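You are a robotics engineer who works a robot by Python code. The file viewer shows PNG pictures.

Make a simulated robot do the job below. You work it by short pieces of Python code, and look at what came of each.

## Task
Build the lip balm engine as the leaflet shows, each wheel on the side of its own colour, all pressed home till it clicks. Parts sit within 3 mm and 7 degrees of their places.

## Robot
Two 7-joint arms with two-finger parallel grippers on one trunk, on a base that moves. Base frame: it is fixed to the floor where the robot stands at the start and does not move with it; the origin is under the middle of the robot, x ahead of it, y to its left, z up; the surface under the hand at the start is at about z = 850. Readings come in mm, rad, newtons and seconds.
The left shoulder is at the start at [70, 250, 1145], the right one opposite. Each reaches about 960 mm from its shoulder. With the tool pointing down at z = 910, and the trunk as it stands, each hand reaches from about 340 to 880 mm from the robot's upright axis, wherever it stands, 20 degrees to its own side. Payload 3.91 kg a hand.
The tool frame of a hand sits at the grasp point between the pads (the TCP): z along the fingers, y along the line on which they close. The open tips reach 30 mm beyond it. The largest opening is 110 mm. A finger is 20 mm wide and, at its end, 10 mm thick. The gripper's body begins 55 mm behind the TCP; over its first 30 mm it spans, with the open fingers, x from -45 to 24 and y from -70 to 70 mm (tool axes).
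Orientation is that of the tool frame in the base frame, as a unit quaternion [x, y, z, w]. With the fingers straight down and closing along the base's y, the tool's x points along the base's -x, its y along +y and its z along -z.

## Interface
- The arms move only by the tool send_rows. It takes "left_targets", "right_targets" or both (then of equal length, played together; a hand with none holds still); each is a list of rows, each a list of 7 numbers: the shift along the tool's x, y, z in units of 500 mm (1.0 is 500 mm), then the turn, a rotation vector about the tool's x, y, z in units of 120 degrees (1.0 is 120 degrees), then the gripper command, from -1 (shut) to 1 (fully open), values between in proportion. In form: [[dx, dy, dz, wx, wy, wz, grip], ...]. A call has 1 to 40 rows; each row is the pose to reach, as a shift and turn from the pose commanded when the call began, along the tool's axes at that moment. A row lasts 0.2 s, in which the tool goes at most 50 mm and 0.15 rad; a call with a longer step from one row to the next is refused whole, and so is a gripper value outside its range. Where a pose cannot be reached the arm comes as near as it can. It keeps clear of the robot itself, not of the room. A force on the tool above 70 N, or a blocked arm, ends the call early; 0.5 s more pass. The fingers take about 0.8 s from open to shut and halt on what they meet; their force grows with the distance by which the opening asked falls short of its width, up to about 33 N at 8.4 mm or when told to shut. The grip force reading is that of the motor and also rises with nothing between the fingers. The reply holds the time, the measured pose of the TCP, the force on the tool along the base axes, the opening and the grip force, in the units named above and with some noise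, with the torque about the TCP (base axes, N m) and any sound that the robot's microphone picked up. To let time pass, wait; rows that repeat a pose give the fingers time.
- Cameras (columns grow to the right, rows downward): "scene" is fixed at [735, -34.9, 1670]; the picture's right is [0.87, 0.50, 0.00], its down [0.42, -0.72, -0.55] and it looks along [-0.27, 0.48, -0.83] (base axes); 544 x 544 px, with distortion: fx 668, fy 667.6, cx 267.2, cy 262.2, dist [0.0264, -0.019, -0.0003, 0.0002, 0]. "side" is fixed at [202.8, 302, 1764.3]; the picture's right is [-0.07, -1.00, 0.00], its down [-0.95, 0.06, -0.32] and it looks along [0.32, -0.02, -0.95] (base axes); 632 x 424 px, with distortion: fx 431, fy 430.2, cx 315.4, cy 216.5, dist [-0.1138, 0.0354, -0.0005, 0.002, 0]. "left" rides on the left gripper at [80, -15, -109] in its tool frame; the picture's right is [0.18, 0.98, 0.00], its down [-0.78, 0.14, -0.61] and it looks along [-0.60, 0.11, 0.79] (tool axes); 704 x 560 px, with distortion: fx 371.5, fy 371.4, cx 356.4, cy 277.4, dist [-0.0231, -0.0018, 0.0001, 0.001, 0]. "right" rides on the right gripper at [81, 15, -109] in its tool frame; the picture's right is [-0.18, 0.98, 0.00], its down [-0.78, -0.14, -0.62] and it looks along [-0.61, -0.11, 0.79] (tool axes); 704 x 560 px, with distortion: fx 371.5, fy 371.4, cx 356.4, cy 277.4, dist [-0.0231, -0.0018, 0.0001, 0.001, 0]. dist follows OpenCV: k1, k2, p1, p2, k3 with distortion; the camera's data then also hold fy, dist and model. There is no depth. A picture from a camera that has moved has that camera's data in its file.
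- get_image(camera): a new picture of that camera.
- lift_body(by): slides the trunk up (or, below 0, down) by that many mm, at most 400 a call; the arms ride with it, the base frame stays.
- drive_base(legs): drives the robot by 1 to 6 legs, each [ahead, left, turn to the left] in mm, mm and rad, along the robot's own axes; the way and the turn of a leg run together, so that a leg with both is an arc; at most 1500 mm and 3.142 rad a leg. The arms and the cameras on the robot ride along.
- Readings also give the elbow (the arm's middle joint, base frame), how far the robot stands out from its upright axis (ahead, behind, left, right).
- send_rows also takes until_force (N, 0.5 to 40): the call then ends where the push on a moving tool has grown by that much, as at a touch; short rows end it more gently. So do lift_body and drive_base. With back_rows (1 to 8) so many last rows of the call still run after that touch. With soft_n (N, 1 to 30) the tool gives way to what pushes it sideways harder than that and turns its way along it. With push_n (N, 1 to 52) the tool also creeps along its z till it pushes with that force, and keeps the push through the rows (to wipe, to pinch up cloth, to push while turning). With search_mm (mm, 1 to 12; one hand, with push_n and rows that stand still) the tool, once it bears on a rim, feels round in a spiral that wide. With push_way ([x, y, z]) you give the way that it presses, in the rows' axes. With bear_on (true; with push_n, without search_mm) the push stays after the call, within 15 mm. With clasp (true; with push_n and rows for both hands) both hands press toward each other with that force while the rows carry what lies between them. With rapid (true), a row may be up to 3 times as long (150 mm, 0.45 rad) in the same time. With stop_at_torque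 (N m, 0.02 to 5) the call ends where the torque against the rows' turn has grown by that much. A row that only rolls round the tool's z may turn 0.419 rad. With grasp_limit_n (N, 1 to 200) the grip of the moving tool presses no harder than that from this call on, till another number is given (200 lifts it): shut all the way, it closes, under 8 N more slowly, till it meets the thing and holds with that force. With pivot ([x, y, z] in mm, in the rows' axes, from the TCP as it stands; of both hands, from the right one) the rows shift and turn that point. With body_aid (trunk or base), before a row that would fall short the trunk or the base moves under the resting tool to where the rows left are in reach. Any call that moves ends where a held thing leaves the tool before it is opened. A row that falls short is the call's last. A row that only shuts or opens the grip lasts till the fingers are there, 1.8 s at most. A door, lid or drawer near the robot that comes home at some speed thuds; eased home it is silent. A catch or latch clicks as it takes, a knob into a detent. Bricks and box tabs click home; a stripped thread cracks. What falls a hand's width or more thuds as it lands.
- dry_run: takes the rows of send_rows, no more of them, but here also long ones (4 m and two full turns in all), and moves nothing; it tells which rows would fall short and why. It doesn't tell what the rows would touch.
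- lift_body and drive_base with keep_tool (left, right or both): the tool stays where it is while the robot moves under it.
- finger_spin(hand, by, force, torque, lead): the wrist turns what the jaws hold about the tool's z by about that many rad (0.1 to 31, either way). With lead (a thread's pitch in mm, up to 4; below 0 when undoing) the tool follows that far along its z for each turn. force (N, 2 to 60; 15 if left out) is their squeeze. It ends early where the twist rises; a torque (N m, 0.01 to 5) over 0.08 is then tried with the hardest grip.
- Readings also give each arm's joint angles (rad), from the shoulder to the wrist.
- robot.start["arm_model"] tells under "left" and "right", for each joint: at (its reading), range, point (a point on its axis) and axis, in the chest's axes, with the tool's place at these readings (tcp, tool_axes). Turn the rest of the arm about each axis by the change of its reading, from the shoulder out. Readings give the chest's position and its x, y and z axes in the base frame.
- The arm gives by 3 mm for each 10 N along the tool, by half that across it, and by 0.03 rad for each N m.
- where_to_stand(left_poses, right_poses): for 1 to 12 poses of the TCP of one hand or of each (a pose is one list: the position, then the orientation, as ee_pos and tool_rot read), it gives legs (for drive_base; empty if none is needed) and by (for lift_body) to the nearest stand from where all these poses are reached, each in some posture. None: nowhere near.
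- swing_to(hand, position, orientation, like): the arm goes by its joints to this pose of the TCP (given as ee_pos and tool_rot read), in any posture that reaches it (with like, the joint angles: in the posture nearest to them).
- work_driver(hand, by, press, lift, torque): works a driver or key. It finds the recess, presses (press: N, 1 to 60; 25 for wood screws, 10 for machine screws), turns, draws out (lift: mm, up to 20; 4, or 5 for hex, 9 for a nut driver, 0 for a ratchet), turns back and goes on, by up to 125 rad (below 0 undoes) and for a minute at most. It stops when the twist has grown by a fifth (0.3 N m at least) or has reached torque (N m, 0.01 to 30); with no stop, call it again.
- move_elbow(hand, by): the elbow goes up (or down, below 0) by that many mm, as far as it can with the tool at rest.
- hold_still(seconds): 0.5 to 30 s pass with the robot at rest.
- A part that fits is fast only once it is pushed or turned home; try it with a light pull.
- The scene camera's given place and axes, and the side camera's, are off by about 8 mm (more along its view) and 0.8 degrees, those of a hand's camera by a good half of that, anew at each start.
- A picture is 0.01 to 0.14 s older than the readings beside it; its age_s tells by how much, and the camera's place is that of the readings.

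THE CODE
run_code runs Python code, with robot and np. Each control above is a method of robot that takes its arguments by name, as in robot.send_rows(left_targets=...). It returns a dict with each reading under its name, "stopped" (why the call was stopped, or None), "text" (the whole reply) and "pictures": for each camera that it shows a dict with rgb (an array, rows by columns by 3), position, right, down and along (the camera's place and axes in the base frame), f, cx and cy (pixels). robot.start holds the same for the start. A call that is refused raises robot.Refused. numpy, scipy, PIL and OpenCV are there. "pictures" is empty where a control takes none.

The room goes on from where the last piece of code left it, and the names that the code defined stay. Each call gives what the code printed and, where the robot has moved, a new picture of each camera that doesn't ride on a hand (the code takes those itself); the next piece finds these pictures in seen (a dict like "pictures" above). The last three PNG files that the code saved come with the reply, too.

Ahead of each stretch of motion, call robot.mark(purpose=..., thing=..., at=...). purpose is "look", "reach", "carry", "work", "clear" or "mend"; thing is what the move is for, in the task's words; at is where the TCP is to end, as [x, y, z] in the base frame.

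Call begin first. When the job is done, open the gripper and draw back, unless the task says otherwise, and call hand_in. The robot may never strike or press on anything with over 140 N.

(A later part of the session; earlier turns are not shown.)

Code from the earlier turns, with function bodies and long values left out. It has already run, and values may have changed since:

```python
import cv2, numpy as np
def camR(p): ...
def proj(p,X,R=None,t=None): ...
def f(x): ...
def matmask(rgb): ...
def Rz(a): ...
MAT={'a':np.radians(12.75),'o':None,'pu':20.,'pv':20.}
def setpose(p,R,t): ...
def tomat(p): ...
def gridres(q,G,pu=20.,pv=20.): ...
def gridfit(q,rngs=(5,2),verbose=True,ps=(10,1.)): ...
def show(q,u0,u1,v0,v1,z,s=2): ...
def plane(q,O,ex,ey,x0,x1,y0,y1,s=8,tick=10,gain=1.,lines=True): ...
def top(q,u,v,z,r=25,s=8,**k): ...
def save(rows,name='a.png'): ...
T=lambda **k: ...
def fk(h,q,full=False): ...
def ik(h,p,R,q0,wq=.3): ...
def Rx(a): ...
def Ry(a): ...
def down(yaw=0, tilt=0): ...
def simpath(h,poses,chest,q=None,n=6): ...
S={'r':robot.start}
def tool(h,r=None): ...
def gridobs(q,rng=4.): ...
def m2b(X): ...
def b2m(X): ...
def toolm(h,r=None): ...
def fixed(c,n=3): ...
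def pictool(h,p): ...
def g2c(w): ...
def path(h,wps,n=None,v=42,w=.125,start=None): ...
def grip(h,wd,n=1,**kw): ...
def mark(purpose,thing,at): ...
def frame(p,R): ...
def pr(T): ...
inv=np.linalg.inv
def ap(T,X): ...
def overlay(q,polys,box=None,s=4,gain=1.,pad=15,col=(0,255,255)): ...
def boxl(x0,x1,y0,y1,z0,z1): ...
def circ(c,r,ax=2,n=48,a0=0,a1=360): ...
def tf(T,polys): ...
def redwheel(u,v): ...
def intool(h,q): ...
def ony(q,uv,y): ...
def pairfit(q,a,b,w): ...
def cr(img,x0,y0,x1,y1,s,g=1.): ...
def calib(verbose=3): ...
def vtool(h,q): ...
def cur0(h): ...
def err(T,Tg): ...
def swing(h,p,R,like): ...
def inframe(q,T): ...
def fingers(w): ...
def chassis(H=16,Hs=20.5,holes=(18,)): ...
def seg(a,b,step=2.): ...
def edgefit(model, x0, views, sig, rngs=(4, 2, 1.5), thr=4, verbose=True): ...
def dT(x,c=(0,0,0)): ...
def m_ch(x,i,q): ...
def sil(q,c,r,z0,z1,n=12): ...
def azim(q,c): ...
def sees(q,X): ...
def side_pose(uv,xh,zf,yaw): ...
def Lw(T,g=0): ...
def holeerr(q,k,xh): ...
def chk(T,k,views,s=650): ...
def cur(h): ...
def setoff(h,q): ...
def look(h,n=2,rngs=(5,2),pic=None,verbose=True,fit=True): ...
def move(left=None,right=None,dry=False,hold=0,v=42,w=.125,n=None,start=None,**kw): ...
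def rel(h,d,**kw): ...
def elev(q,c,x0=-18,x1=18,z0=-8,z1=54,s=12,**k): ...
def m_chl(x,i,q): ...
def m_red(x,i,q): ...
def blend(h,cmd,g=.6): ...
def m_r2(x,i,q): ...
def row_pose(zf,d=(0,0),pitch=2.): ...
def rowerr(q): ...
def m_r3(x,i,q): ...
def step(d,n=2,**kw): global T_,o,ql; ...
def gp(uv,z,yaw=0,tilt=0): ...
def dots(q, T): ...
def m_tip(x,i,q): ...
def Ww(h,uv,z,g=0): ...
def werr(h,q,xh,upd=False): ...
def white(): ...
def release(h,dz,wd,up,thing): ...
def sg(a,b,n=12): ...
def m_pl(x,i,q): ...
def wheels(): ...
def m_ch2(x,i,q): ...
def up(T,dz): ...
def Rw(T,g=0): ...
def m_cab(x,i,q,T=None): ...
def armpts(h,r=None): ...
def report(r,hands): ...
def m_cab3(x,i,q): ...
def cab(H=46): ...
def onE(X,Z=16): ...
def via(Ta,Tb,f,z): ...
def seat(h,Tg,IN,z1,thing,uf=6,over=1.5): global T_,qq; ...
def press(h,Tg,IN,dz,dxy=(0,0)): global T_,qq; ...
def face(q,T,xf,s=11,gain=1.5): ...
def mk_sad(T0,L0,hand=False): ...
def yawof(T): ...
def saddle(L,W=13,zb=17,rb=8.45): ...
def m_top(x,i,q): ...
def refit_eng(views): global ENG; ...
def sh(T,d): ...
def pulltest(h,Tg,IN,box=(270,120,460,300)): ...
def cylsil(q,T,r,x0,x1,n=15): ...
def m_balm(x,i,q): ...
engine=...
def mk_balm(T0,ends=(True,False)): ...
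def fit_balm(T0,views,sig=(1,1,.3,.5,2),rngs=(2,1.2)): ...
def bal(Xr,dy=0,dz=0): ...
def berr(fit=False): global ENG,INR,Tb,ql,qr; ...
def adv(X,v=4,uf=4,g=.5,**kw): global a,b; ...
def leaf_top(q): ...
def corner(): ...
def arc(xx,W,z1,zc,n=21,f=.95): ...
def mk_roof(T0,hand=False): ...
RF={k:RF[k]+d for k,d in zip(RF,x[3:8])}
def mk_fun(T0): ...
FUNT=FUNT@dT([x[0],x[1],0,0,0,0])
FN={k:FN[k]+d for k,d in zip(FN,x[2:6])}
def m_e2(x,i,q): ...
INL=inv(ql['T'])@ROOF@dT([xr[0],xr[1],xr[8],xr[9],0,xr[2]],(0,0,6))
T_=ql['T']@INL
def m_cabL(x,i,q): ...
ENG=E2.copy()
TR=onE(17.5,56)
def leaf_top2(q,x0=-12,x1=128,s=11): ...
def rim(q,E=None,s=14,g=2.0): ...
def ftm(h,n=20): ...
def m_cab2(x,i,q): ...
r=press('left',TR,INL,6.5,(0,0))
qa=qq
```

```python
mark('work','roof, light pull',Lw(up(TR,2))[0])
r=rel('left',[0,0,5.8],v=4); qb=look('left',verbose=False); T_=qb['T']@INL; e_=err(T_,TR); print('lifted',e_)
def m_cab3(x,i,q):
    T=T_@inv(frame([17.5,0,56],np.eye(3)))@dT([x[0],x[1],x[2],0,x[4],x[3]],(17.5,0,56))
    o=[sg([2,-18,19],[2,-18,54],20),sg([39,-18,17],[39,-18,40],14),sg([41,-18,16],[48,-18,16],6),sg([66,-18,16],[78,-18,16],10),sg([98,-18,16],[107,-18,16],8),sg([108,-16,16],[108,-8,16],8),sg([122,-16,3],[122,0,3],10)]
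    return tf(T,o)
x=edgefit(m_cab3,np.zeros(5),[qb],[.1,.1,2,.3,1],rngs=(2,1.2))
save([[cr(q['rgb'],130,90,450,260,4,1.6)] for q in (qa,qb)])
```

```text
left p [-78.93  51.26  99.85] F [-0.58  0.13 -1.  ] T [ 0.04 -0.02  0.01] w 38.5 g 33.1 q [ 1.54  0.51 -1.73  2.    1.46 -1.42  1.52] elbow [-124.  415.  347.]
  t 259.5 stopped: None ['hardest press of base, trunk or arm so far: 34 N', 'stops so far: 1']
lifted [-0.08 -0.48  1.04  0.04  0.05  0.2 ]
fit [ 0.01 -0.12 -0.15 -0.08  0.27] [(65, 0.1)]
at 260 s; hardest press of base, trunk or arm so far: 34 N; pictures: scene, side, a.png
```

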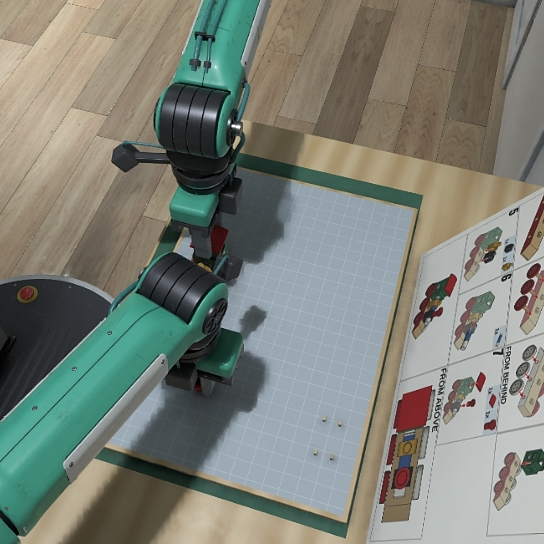

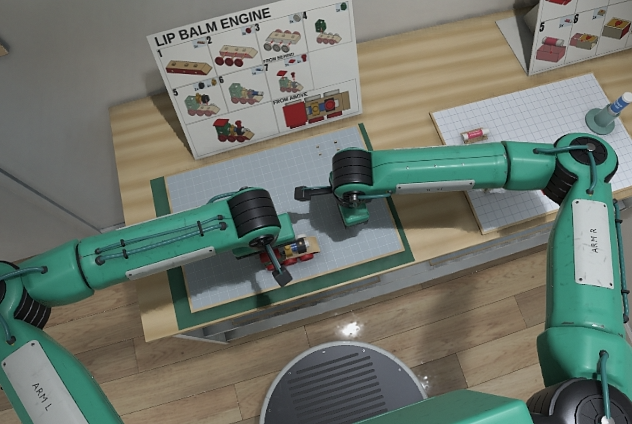

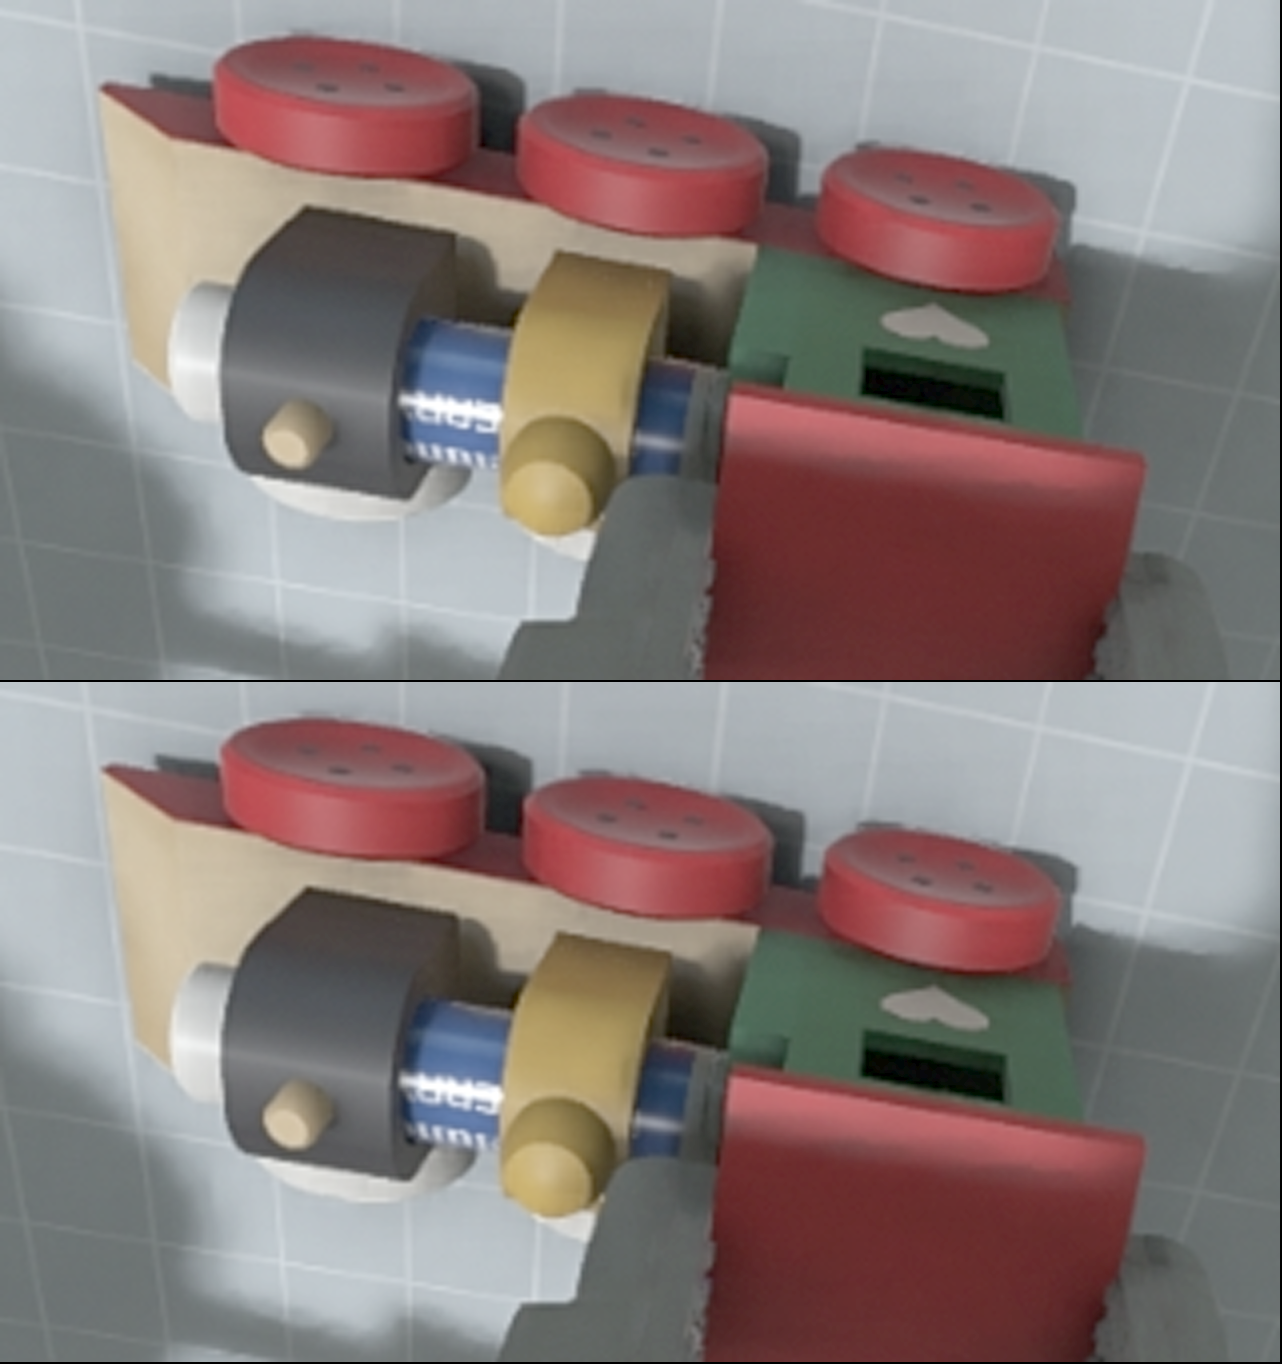

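```python
qr=look('right',4)
mf=mk_fun(FUNT)
xf2=edgefit(lambda x,i,q: mf(np.r_[x[0],x[1],0,x[3],x[4],x[5],0,x[2]],i,q),[0,-.7,0,0,0,0],[qr],[2,2,3,.2,.2,.1],rngs=(2,1.2))
INR=inv(qr['T'])@FUNT@dT([xf2[0],xf2[1],0,0,xf2[2],0],(0,0,20)); print(INR)
p,R=cur('left')
mark('clear','roof',[-90,195,140])
r=move(left=[(p+[0,0,-1.4],R,0)],n=2)
r=grip('left',46)
qlo=look('left'); x=edgefit(m_cab2,np.zeros(4),[qlo],[2,2,.05,1],rngs=(2,1.2))
save([[overlay(qlo,engine(ENG),box=(130,90,450,320),s=3.5,gain=1.5)]])
```

```text
right n 290 at [ -33.54 -127.92   41.51] off [ 1.36  2.38 -0.1 ] [ 0.05 -0.06  0.02]
fit [ 0.74 -1.11  0.55  0.13  0.14  0.07] [(58, 0.1)]
[[-1.    0.   -0.01 -0.83]
 [ 0.    1.   -0.01 -0.24]
 [ 0.01 -0.01 -1.   41.51]
 [ 0.    0.    0.    1.  ]]
left p [-78.67  50.17  99.55] F [-0.09 -0.39 -0.7 ] T [-0.   -0.02 -0.02] w 38.5 g 32.6 q [ 1.54  0.51 -1.74  2.    1.46 -1.42  1.52] elbow [-128.  416.  347.]
  t 260.3 stopped: None ['hardest press of base, trunk or arm so far: 34 N', 'stops so far: 1']
left p [-78.58  49.64  99.85] F [-0.55 -0.18  0.5 ] T [-0.05  0.01 -0.03] w 45.7 g 0.2 q [ 1.54  0.51 -1.73  2.    1.46 -1.42  1.52] elbow [-127.  414.  348.]
  t 261.0 stopped: None ['left_mean force: [-0.32, 0.04, -0.23]', 'right_mean force: [-0.12, -0.32, 0.31]', 'hardest press of base, trunk or arm so far: 34 N', 'stops so far: 1']
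  left n 525 at [-79.74  50.43  97.11] off [-0.12 -1.17 -0.36] [-0.04 -0.03  0.08]
fit [ 0.14 -0.42  0.01  0.16] [(72, 0.13)]
at 261 s; hardest press of base, trunk or arm so far: 34 N; pictures: scene, side, a.png
```

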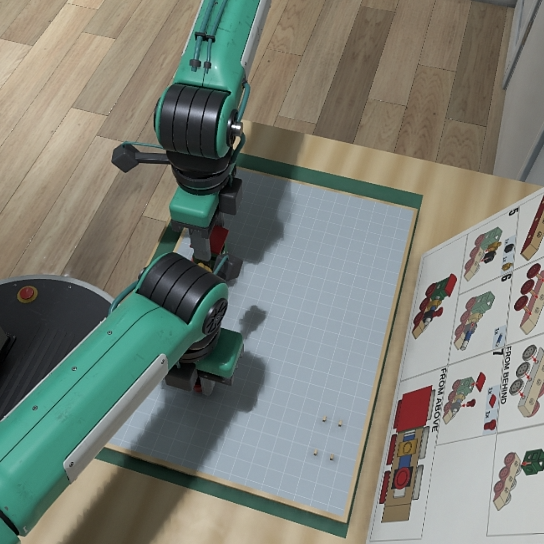

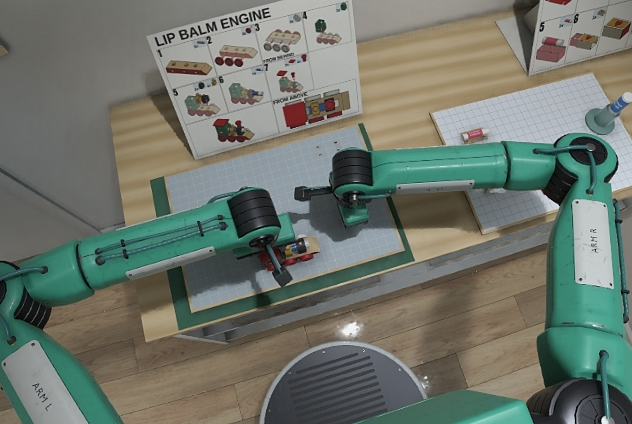

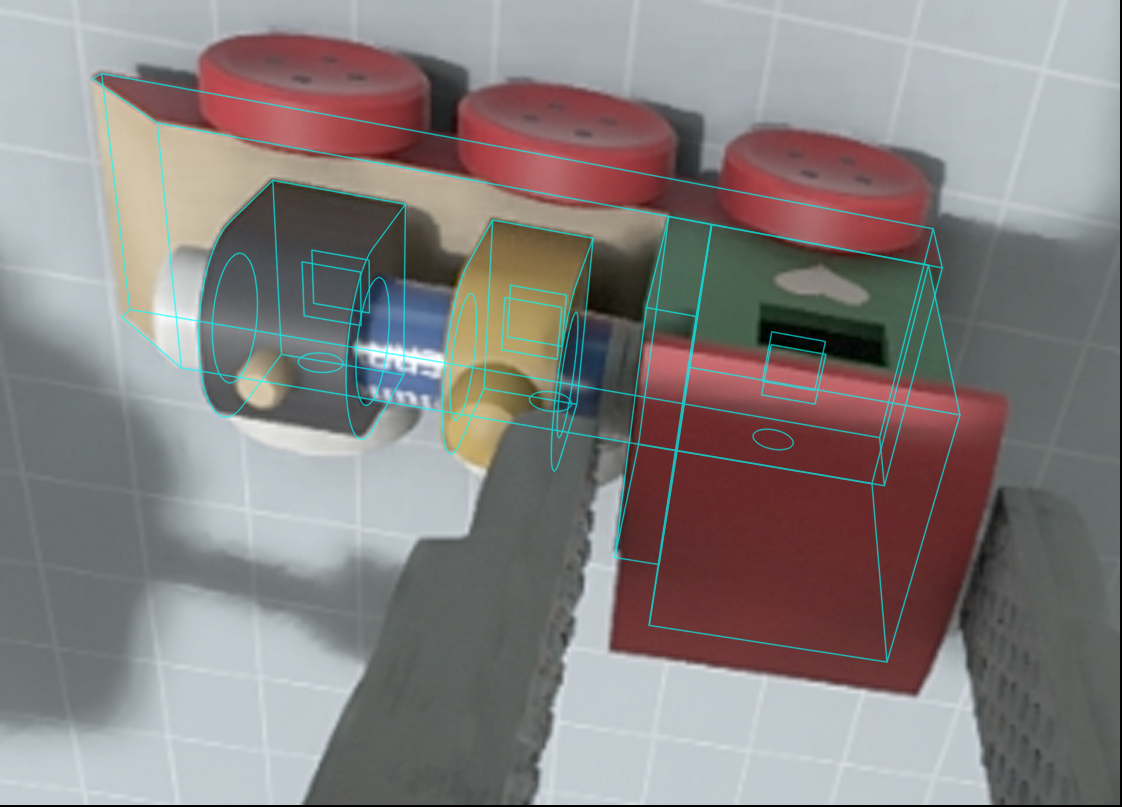

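```python
ENG=ENG@dT([x[0],x[1],0,0,0,x[3]],(17.5,0,7)); TF=onE(84,46); print(ENG[:3,3],yawof(ENG),TF[:3,3])
p,R=cur('left'); pr_,Rr_=cur('right'); TRn=frame(pr_,Rr_)@INR
wl=[(p+[0,.5,22],R,46),(p+[-3,25,42],down(-4),50),(np.array([-100,200,150.]),down(-35),70)]
wr=[Rw(up(TRn,45)),Rw(sh(TRn,[-6,14,75])),Rw(sh(TF,[6,-14,27])),Rw(up(TF,22)),Rw(up(TF,15))]
a=np.array(path('left',wl,10)); b=np.array(path('right',wr,10))
print(np.c_[p+(a[:,:3]*500/MAT['s'])@R.T, pr_+(b[:,:3]*500/MAT['s'])@Rr_.T].round())
r=move(left=wl,right=wr,n=10,dry=True)
if 'every row is in reach' in r['text']:
    mark('carry','funnel',wr[-1][0])
    r=move(left=wl,right=wr,n=10)
    ql=look('left',4); qr=look('right',4); sc=fixed('scene',4); sd=fixed('side',4)
    T_=qr['T']@INR; print(err(T_,TF))
    pin=lambda:tf(TF,[circ([0,0,0],3.2,2,24),circ([0,0,6.5],2.3,2,24)])
    fm=lambda q:mk_fun(T_)(np.zeros(8),0,q)
    save([[overlay(qr,fm(qr)+pin()+tf(onE(84),saddle(9)),box=(280,100,440,290),s=4.5,gain=1.8),cr(qr['rgb'],280,100,440,290,4.5,1.8)],[overlay(q,fm(q)+pin()+tf(onE(84),saddle(9)),s=500,gain=1.6) for q in (ql,sc,sd)]])
```

```text
[-79.18  68.49   8.43] -89.6882369820485 [-78.72 -15.51  54.43]
[[ -80.   51.  104.  -34. -128.   48.]
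 [ -81.   58.  123.  -34. -128.   66.]
 [ -83.   79.  138.  -35. -125.   89.]
 [ -86.   99.  141.  -39. -115.  109.]
 [ -89.  119.  143.  -46.  -97.  118.]
 [ -92.  139.  145.  -55.  -74.  119.]
 [ -94.  160.  146.  -63.  -52.  121.]
 [ -97.  180.  148.  -72.  -30.  121.]
 [ -99.  195.  150.  -78.  -15.  116.]
 [-100.  200.  150.  -78.  -14.  111.]]
10 every row is in reach
left p [-99.27 201.69 152.15] F [ 0.23 -0.36  0.1 ] T [ 0.01 -0.01  0.  ] w 69.8 g 0.1 q [ 1.65  0.93 -1.71  2.21  1.55 -1.48  0.67] elbow [-232.  549.  379.]
right p [-80.68 -13.59 114.13] F [-0.28  0.58 -0.2 ] T [-0.05 -0.04  0.05] w 18.4 g 33.6 q [ 1.45  0.36 -1.58  1.92 -1.7   1.57 -0.02] elbow [-109. -382.  314.]
  t 263.4 stopped: None ['hardest press of base, trunk or arm so far: 34 N', 'stops so far: 1']
  left n 473 at [-100.56  202.75  150.5 ] off [ 0.01 -0.83 -0.01] [-0.03  0.14  0.06]
  right n 386 at [-79.4  -13.   111.33] off [-0.12  1.79  0.32] [-0.02 -0.12  0.02]
[-1.15  1.21 15.41 -0.1  -0.1   0.19]
at 263 s; hardest press of base, trunk or arm so far: 34 N; pictures: scene, side, a.png
```

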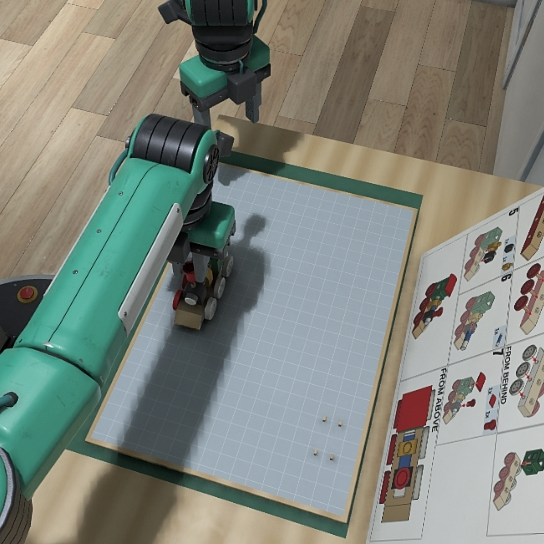

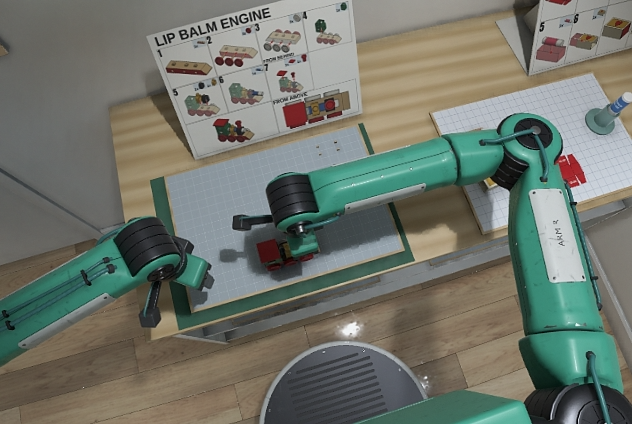

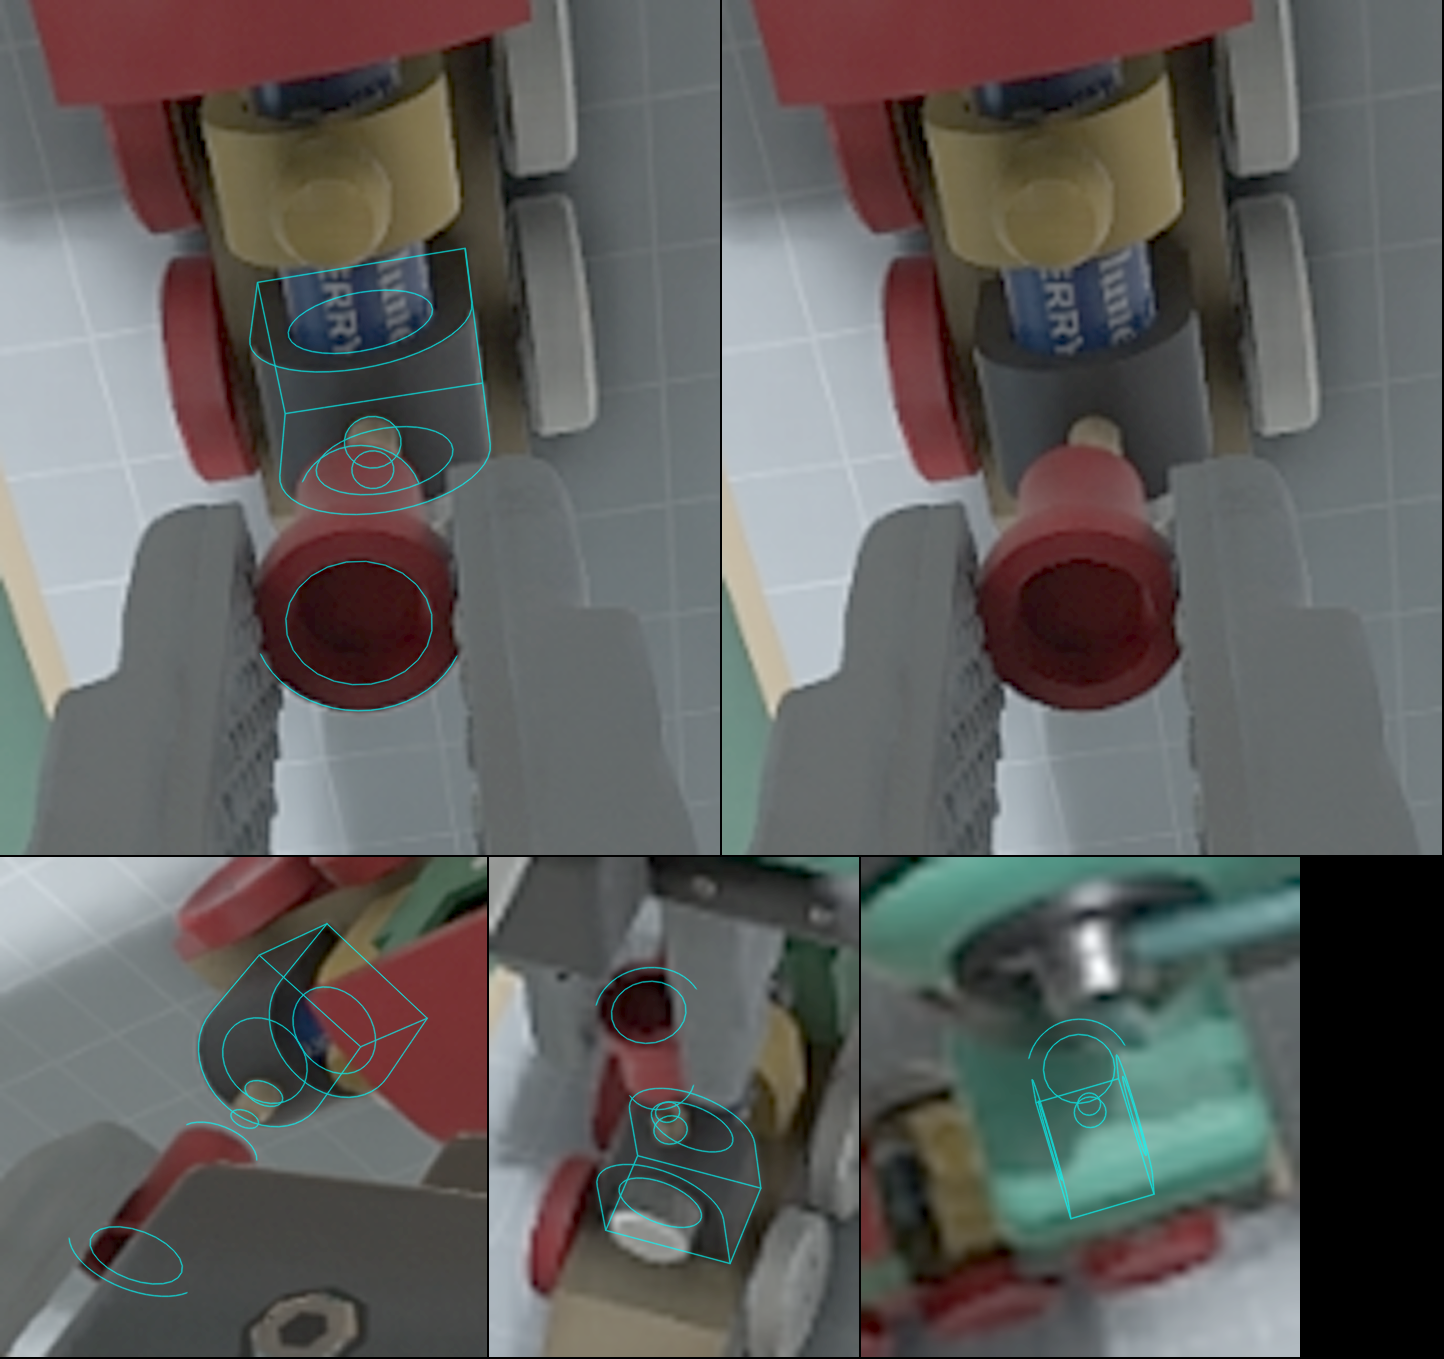

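```python
def m_f3(x,i,q):
    T=T_@dT([x[0],x[1],x[2],0,x[3],0],(0,0,20)); c=ap(inv(T_),q['position']); a=np.degrees(np.arctan2(-c[1],-c[0])); h=FN['h']
    if i==0: o=[circ([0,0,h],FN['R']+x[4],2,20,a-60,a+60),circ([0,0,h],FN['ri']+x[5],2,24),circ([0,0,0],FN['rb'],2,14,a+115,a+245)]
    elif i==1: o=[circ([0,0,h],FN['ri']+x[5],2,20,a+20,a+230),circ([0,0,0],FN['rb'],2,14,a+115,a+245),circ([0,0,h],FN['R']+x[4],2,8,a+10,a+55)]
    else: o=[circ([0,0,0],FN['rb'],2,16,a+110,a+250)]
    return tf(T,o)
V=[qr,sc,ql]
x3=edgefit(m_f3,np.zeros(6),V,[2,2,2,3,.15,.15],rngs=(2,1.2))
Tn=T_@dT([x3[0],x3[1],x3[2],0,x3[3],0],(0,0,20)); print(err(Tn,TF)); print(inv(qr['T'])@Tn)
save([[overlay(q,m_f3(x3,i,q)+pin(),s=560,gain=1.6,pad=8) for i,q in enumerate(V)],[overlay(q,m_f3(0*x3,i,q)+pin(),s=560,gain=1.6,pad=8) for i,q in enumerate(V)]])
```

```text
fit [-0.89  0.13  1.39 -0.48 -0.01  0.03] [(55, 0.12), (27, 0.27), (17, 0.12)]
[-1.02  1.93 16.79 -0.58 -0.1   0.19]
[[-1.    0.   -0.   -0.12]
 [ 0.    1.   -0.01 -0.12]
 [ 0.   -0.01 -1.   40.12]
 [ 0.    0.    0.    1.  ]]
at 263 s; hardest press of base, trunk or arm so far: 34 N; pictures: a.png
```

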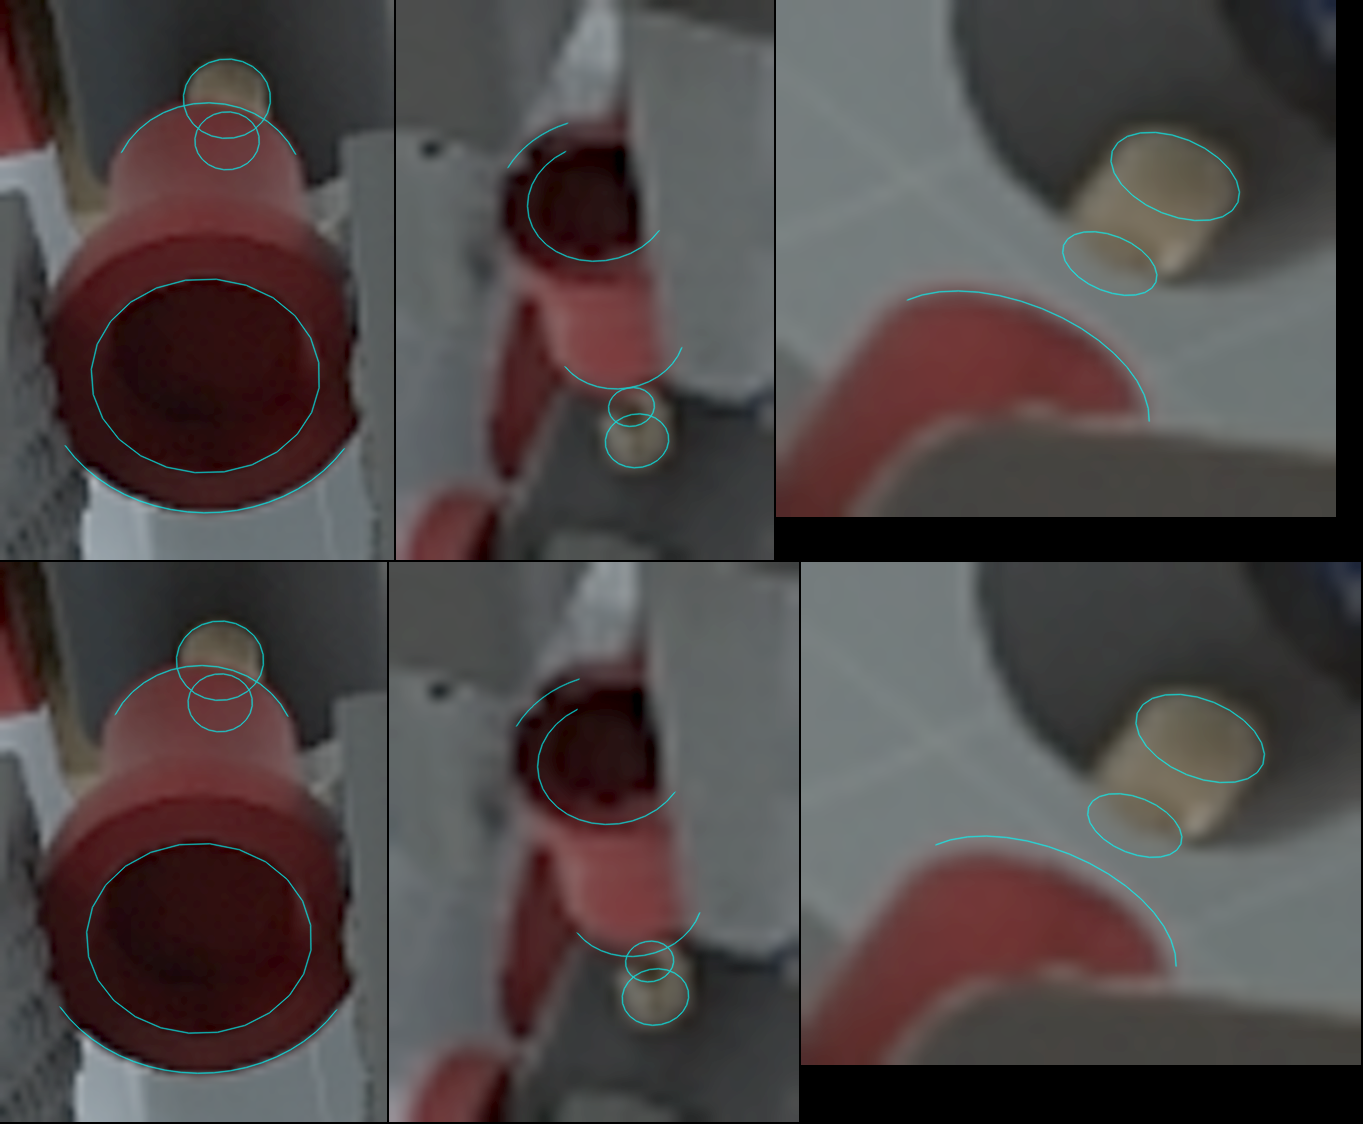

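```python
INR=inv(qr['T'])@Tn
mark('carry','funnel',Rw(up(TF,8))[0])
r=seat('right',TF,INR,8,'funnel',uf=7,over=1.5)
print('snap' in r['text'])
qr=qq; ql=look('left',3); sc=fixed('scene',3); V=[qr,sc,ql]
save([[overlay(q,m_f3(0*x3,i,q)+pin(),s=560,gain=1.6,pad=14) for i,q in enumerate(V)]])
```

```text
right p [-79.1  -17.44 104.05] F [-0.04 -0.61  0.  ] T [-0.02 -0.03  0.04] w 18.4 g 32.8 q [ 1.43  0.37 -1.59  1.91 -1.71  1.55 -0.02] elbow [-109. -385.  311.]
  t 264.3 stopped: None ['hardest press of base, trunk or arm so far: 34 N', 'stops so far: 1']
  err [-0.12 -0.17  7.6  -0.19  0.15 -0.31]
right p [-76.55 -16.59  95.66] F [-1.72  0.09  2.5 ] T [0.04 0.08 0.01] w 18.4 g 32.8 q [ 1.42  0.37 -1.6   1.9  -1.72  1.54 -0.03] elbow [-110. -387.  303.]
  t 266.0 stopped: None ['heard: snap', 'hardest press of base, trunk or arm so far: 34 N', 'stops so far: 1']
  err [ 1.08 -0.07 -0.25 -0.04  0.16 -0.26]
True
  left n 472 at [-100.65  202.94  150.29] off [ 0.04 -0.72 -0.08] [-0.03  0.14  0.06]
at 266 s; hardest press of base, trunk or arm so far: 34 N; pictures: scene, side, a.png
```

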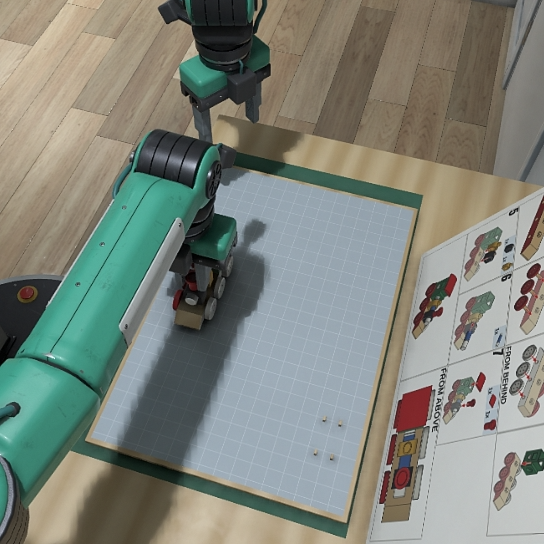

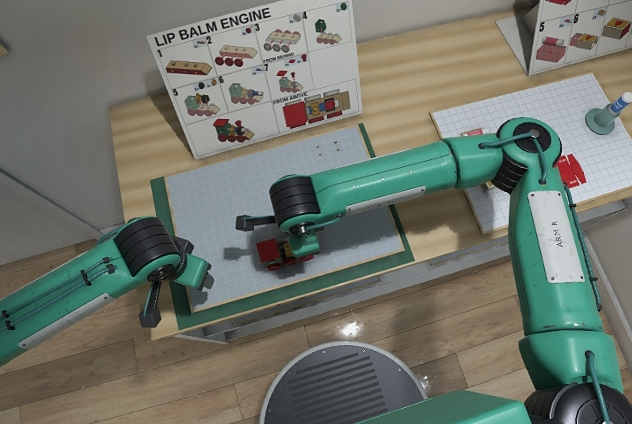

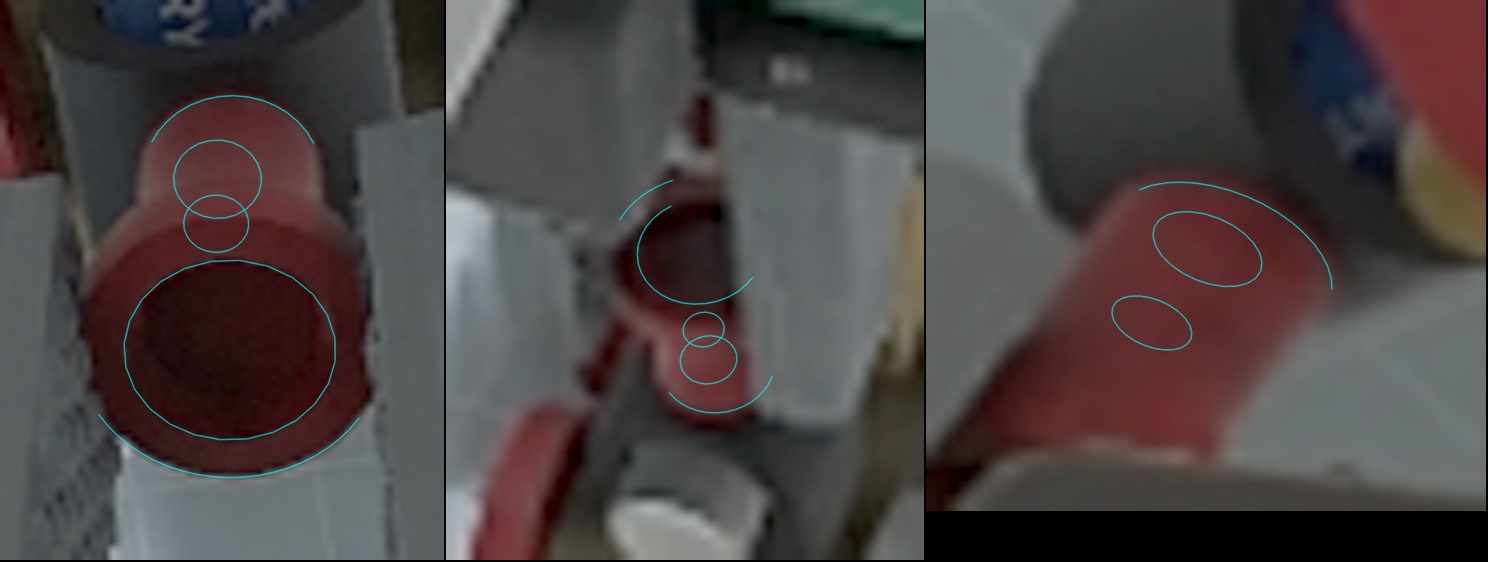

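```python
mark('work','funnel, pressed home and light pull',Rw(TF)[0])
r=press('right',TF,INR,3,(-1.0,0)); qa=qq; F=S['r']['right_ft_force'][2]
r=rel('right',[0,0,F/2.8+2.4],v=4); qb=look('right',verbose=False); T_=qb['T']@INR; e_=err(T_,TF); print('lifted',e_)
save([[cr(q['rgb'],280,60,440,290,4,1.8) for q in (qa,qb)]])
```

```text
right p [-78.87 -15.55  96.16] F [ 0.75 -2.53  9.6 ] T [-0.   -0.05  0.03] w 18.4 g 33.0 q [ 1.42  0.37 -1.6   1.91 -1.73  1.54 -0.03] elbow [-112. -386.  304.]
  t 267.3 stopped: None ['left_mean force: [0.17, 0.02, 0.04]', 'right_mean force: [0.03, -1.49, 9.3]', 'hardest press of base, trunk or arm so far: 34 N', 'stops so far: 1']
  err [ 0.6  -0.02 -0.51 -0.1  -0.12 -0.29]
right p [-80.07 -17.63  97.56] F [-0.22 -0.05 -1.  ] T [-0.04 -0.   -0.03] w 18.4 g 33.0 q [ 1.42  0.37 -1.6   1.91 -1.72  1.54 -0.03] elbow [-110. -387.  305.]
  t 268.3 stopped: None ['hardest press of base, trunk or arm so far: 34 N', 'stops so far: 1']
lifted [-0.28 -0.77  1.49 -0.24  0.14 -0.3 ]
at 269 s; hardest press of base, trunk or arm so far: 34 N; pictures: scene, side, a.png
```

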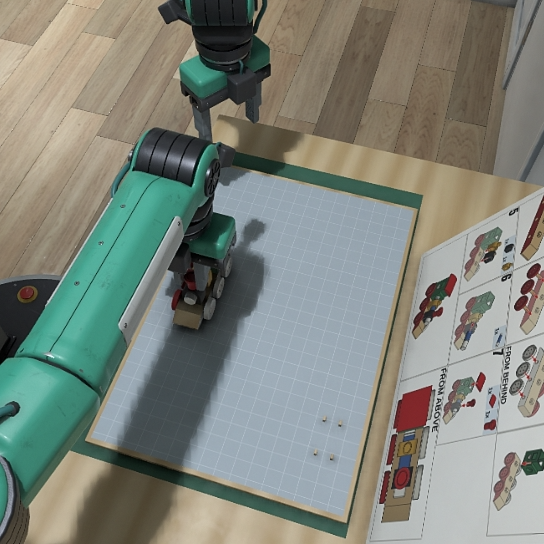

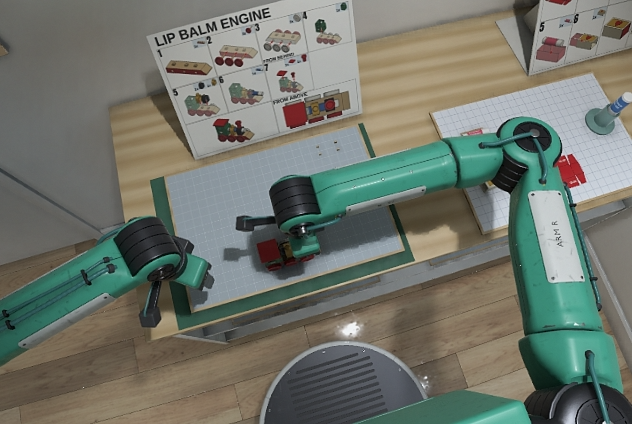

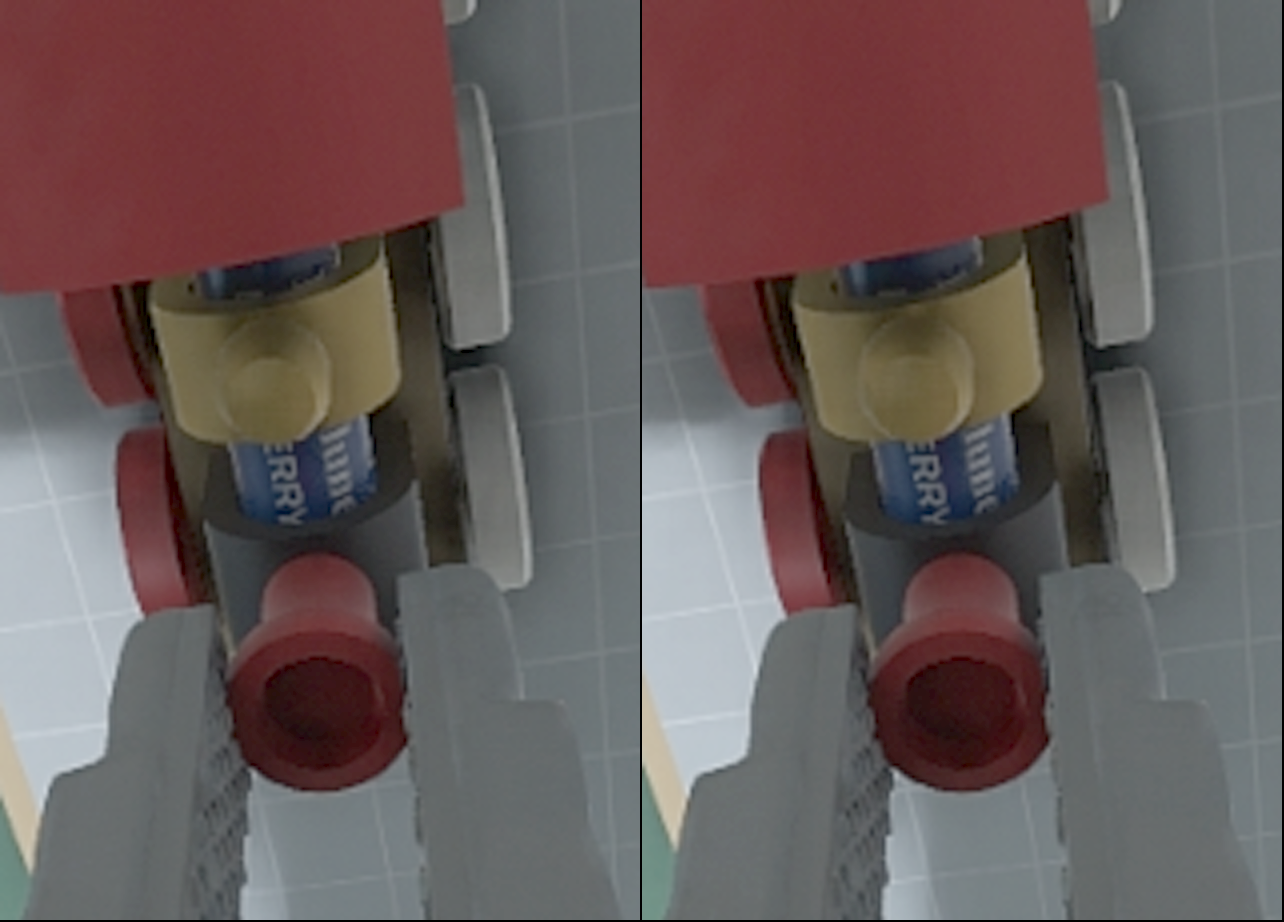

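```python
p,R=cur('right')
mark('clear','funnel',[-60,-150,175])
r=move(right=[(p+[0,0,-2.0],R,0)],n=2)
r=grip('right',42)
qro=look('right',3)
p,R=cur('right')
wr=[(p+[0,0,30],R,46),(p+[2,-25,58],down(-86),54),(np.array([-70,-150,175.]),down(-55),70)]
r=move(right=wr,dry=True)
if 'every row is in reach' in r['text']:
    r=move(right=wr)
qr=look('right',4); ql=look('left',4); sc=fixed('scene',8); sd=fixed('side',8)
def ecrop(q,s=700,g=1.4):
    uv=proj(q,np.vstack(engine(ENG))); H,W=q['rgb'].shape[:2]; pad=int(.25*np.ptp(uv,axis=0).max())
    b=(int(max(0,uv[:,0].min()-pad)),int(max(0,uv[:,1].min()-pad)),int(min(W,uv[:,0].max()+pad)),int(min(H,uv[:,1].max()+pad)))
    return cr(q['rgb'],*b,s/max(b[2]-b[0],b[3]-b[1]),g)
save([[ecrop(sc),ecrop(sd)],[ecrop(ql),ecrop(qr)]])
```

```text
right p [-78.73 -16.71  96.36] F [0.02 0.1  0.3 ] T [ 0.03 -0.02 -0.01] w 18.4 g 32.9 q [ 1.42  0.37 -1.6   1.91 -1.73  1.54 -0.03] elbow [-107. -387.  302.]
  t 269.4 stopped: None ['hardest press of base, trunk or arm so far: 34 N', 'stops so far: 1']
right p [-78.83 -16.68  95.76] F [0.67 0.67 0.3 ] T [-0.01  0.03 -0.01] w 42.6 g 0.1 q [ 1.42  0.37 -1.6   1.91 -1.73  1.54 -0.03] elbow [-109. -385.  306.]
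  t 269.9 stopped: None ['left_mean force: [-0.19, 0.18, -0.05]', 'right_mean force: [0.24, -0.21, 0.58]', 'hardest press of base, trunk or arm so far: 34 N', 'stops so far: 1']
  right n 348 at [-78.76 -16.    94.38] off [0.56 0.67 0.24] [-0.01  0.04  0.1 ]
8 every row is in reach
right p [ -69.45 -151.38  176.16] F [-0.1   0.02 -0.2 ] T [0.01 0.03 0.04] w 69.5 g 0.1 q [ 1.53  0.72 -1.51  2.08 -1.58  1.61 -0.83] elbow [-172. -510.  349.]
  t 271.9 stopped: None ['hardest press of base, trunk or arm so far: 34 N', 'stops so far: 1']
  right n 508 at [ -69.75 -150.7   174.64] off [ 0.09  0.02 -0.23] [-0.03 -0.05 -0.01]
  left n 505 at [-100.38  201.88  150.5 ] off [-0.42 -1.94 -0.46] [-0.07  0.09 -0.02]
at 272 s; hardest press of base, trunk or arm so far: 34 N; pictures: scene, side, a.png
```

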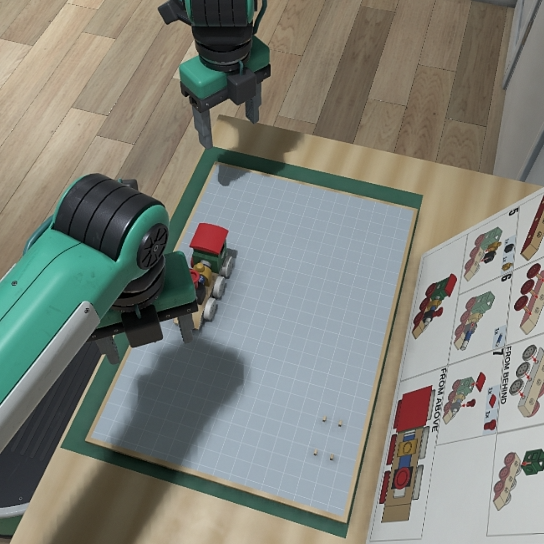

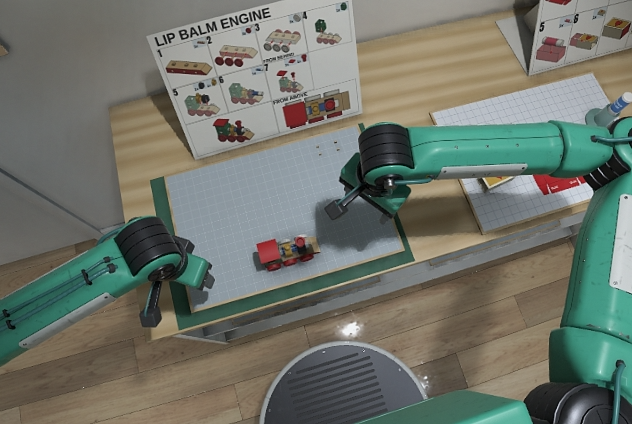

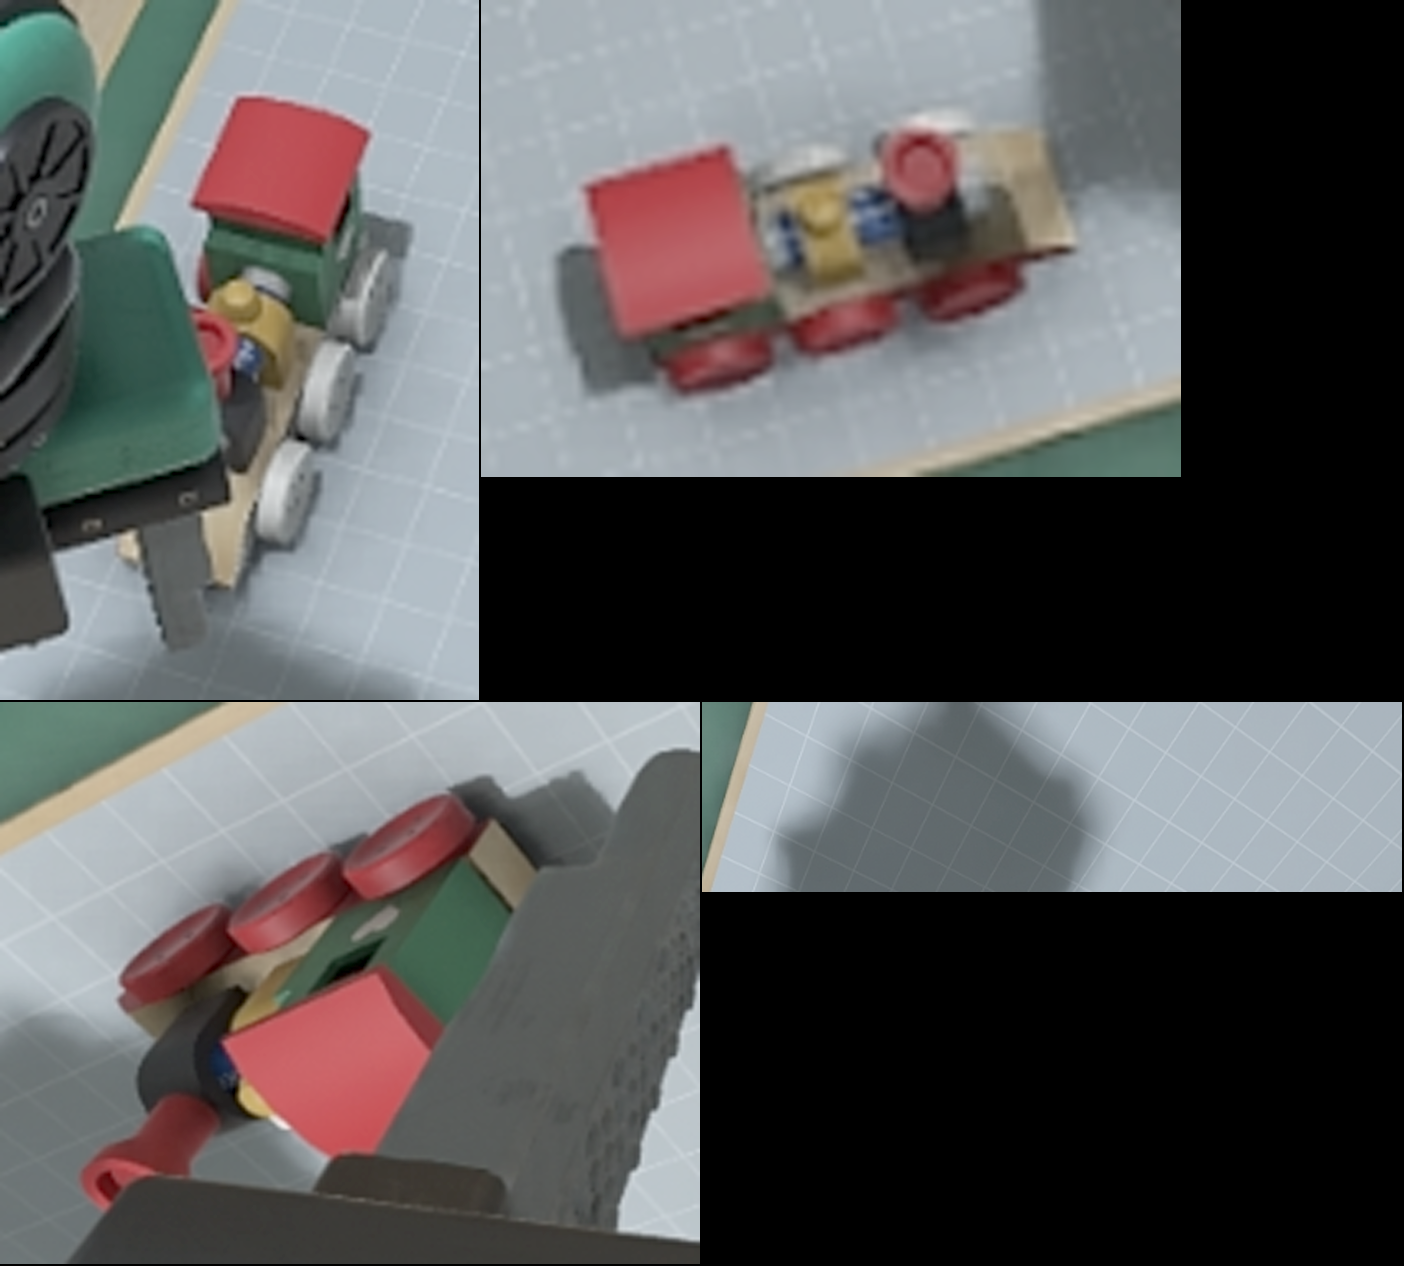

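```python
E0=ENG.copy()
def m_fin(x,i,q):
    T=E0@dT([x[0],x[1],x[2],0,0,x[3]],(54,0,7))
    o=[sg([62,-18,16],[100,-18,16],24),sg([50,18,16],[100,18,16],24)]+tf(frame([17.5,0,56],np.eye(3)),[arc(20,21,RF['z1'],RF['zc']),sg([-18,21,RF['z1']],[18,21,RF['z1']],20),sg([-18,-21,RF['z1']],[18,-21,RF['z1']],20),arc(-20,21,RF['z1'],RF['zc'])])
    return tf(T,o)
x=edgefit(m_fin,np.zeros(4),[qro],[2,2,.2,2],rngs=(4,2,1.2)); E1=E0@dT([x[0],x[1],x[2],0,0,x[3]],(54,0,7)); print(E1[:3,3],yawof(E1))
def full(E):
    o=engine(E)+tf(E@frame([84,0,46],np.eye(3)),[circ([0,0,23.8],10,2,24),circ([0,0,0],6.5,2,24)])
    o+=tf(E@frame([17.5,0,56],np.eye(3)),[arc(20,21,RF['z1'],RF['zc']),arc(-20,21,RF['z1'],RF['zc'])]+boxl(-20,20,-21,21,6,8.8))
    for X in (18,54,90):
        for Y in (-26.5,-19,19,26.5): o+=tf(E,[circ([X,Y,7],15,1,36)])
    return o
pl_=lambda q,E,Z,x0,x1,y,s:plane(q,ap(E,[0,0,Z]),E[:3,0],E[:3,1],x0,x1,-y,y,s,tick=2,gain=1.6,lines=False)
save([[pl_(qlo,E0,40.5,36,112,12,16)],[pl_(qro,E1,40.5,36,112,12,16)],[pl_(sd,E1,40.5,36,112,12,16)]],'a.png')
save([[overlay(qro,full(E1),box=(250,0,450,300),s=3.2,gain=1.7),overlay(sd,full(E1),s=800,gain=1.2)]],'b.png')
```

```text
fit [ 0.27  0.54 -0.03  1.23] [(91, 0.47)]
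[-79.81  68.2    8.4 ] -88.45362891788376
at 272 s; hardest press of base, trunk or arm so far: 34 N; pictures: a.png, b.png
```

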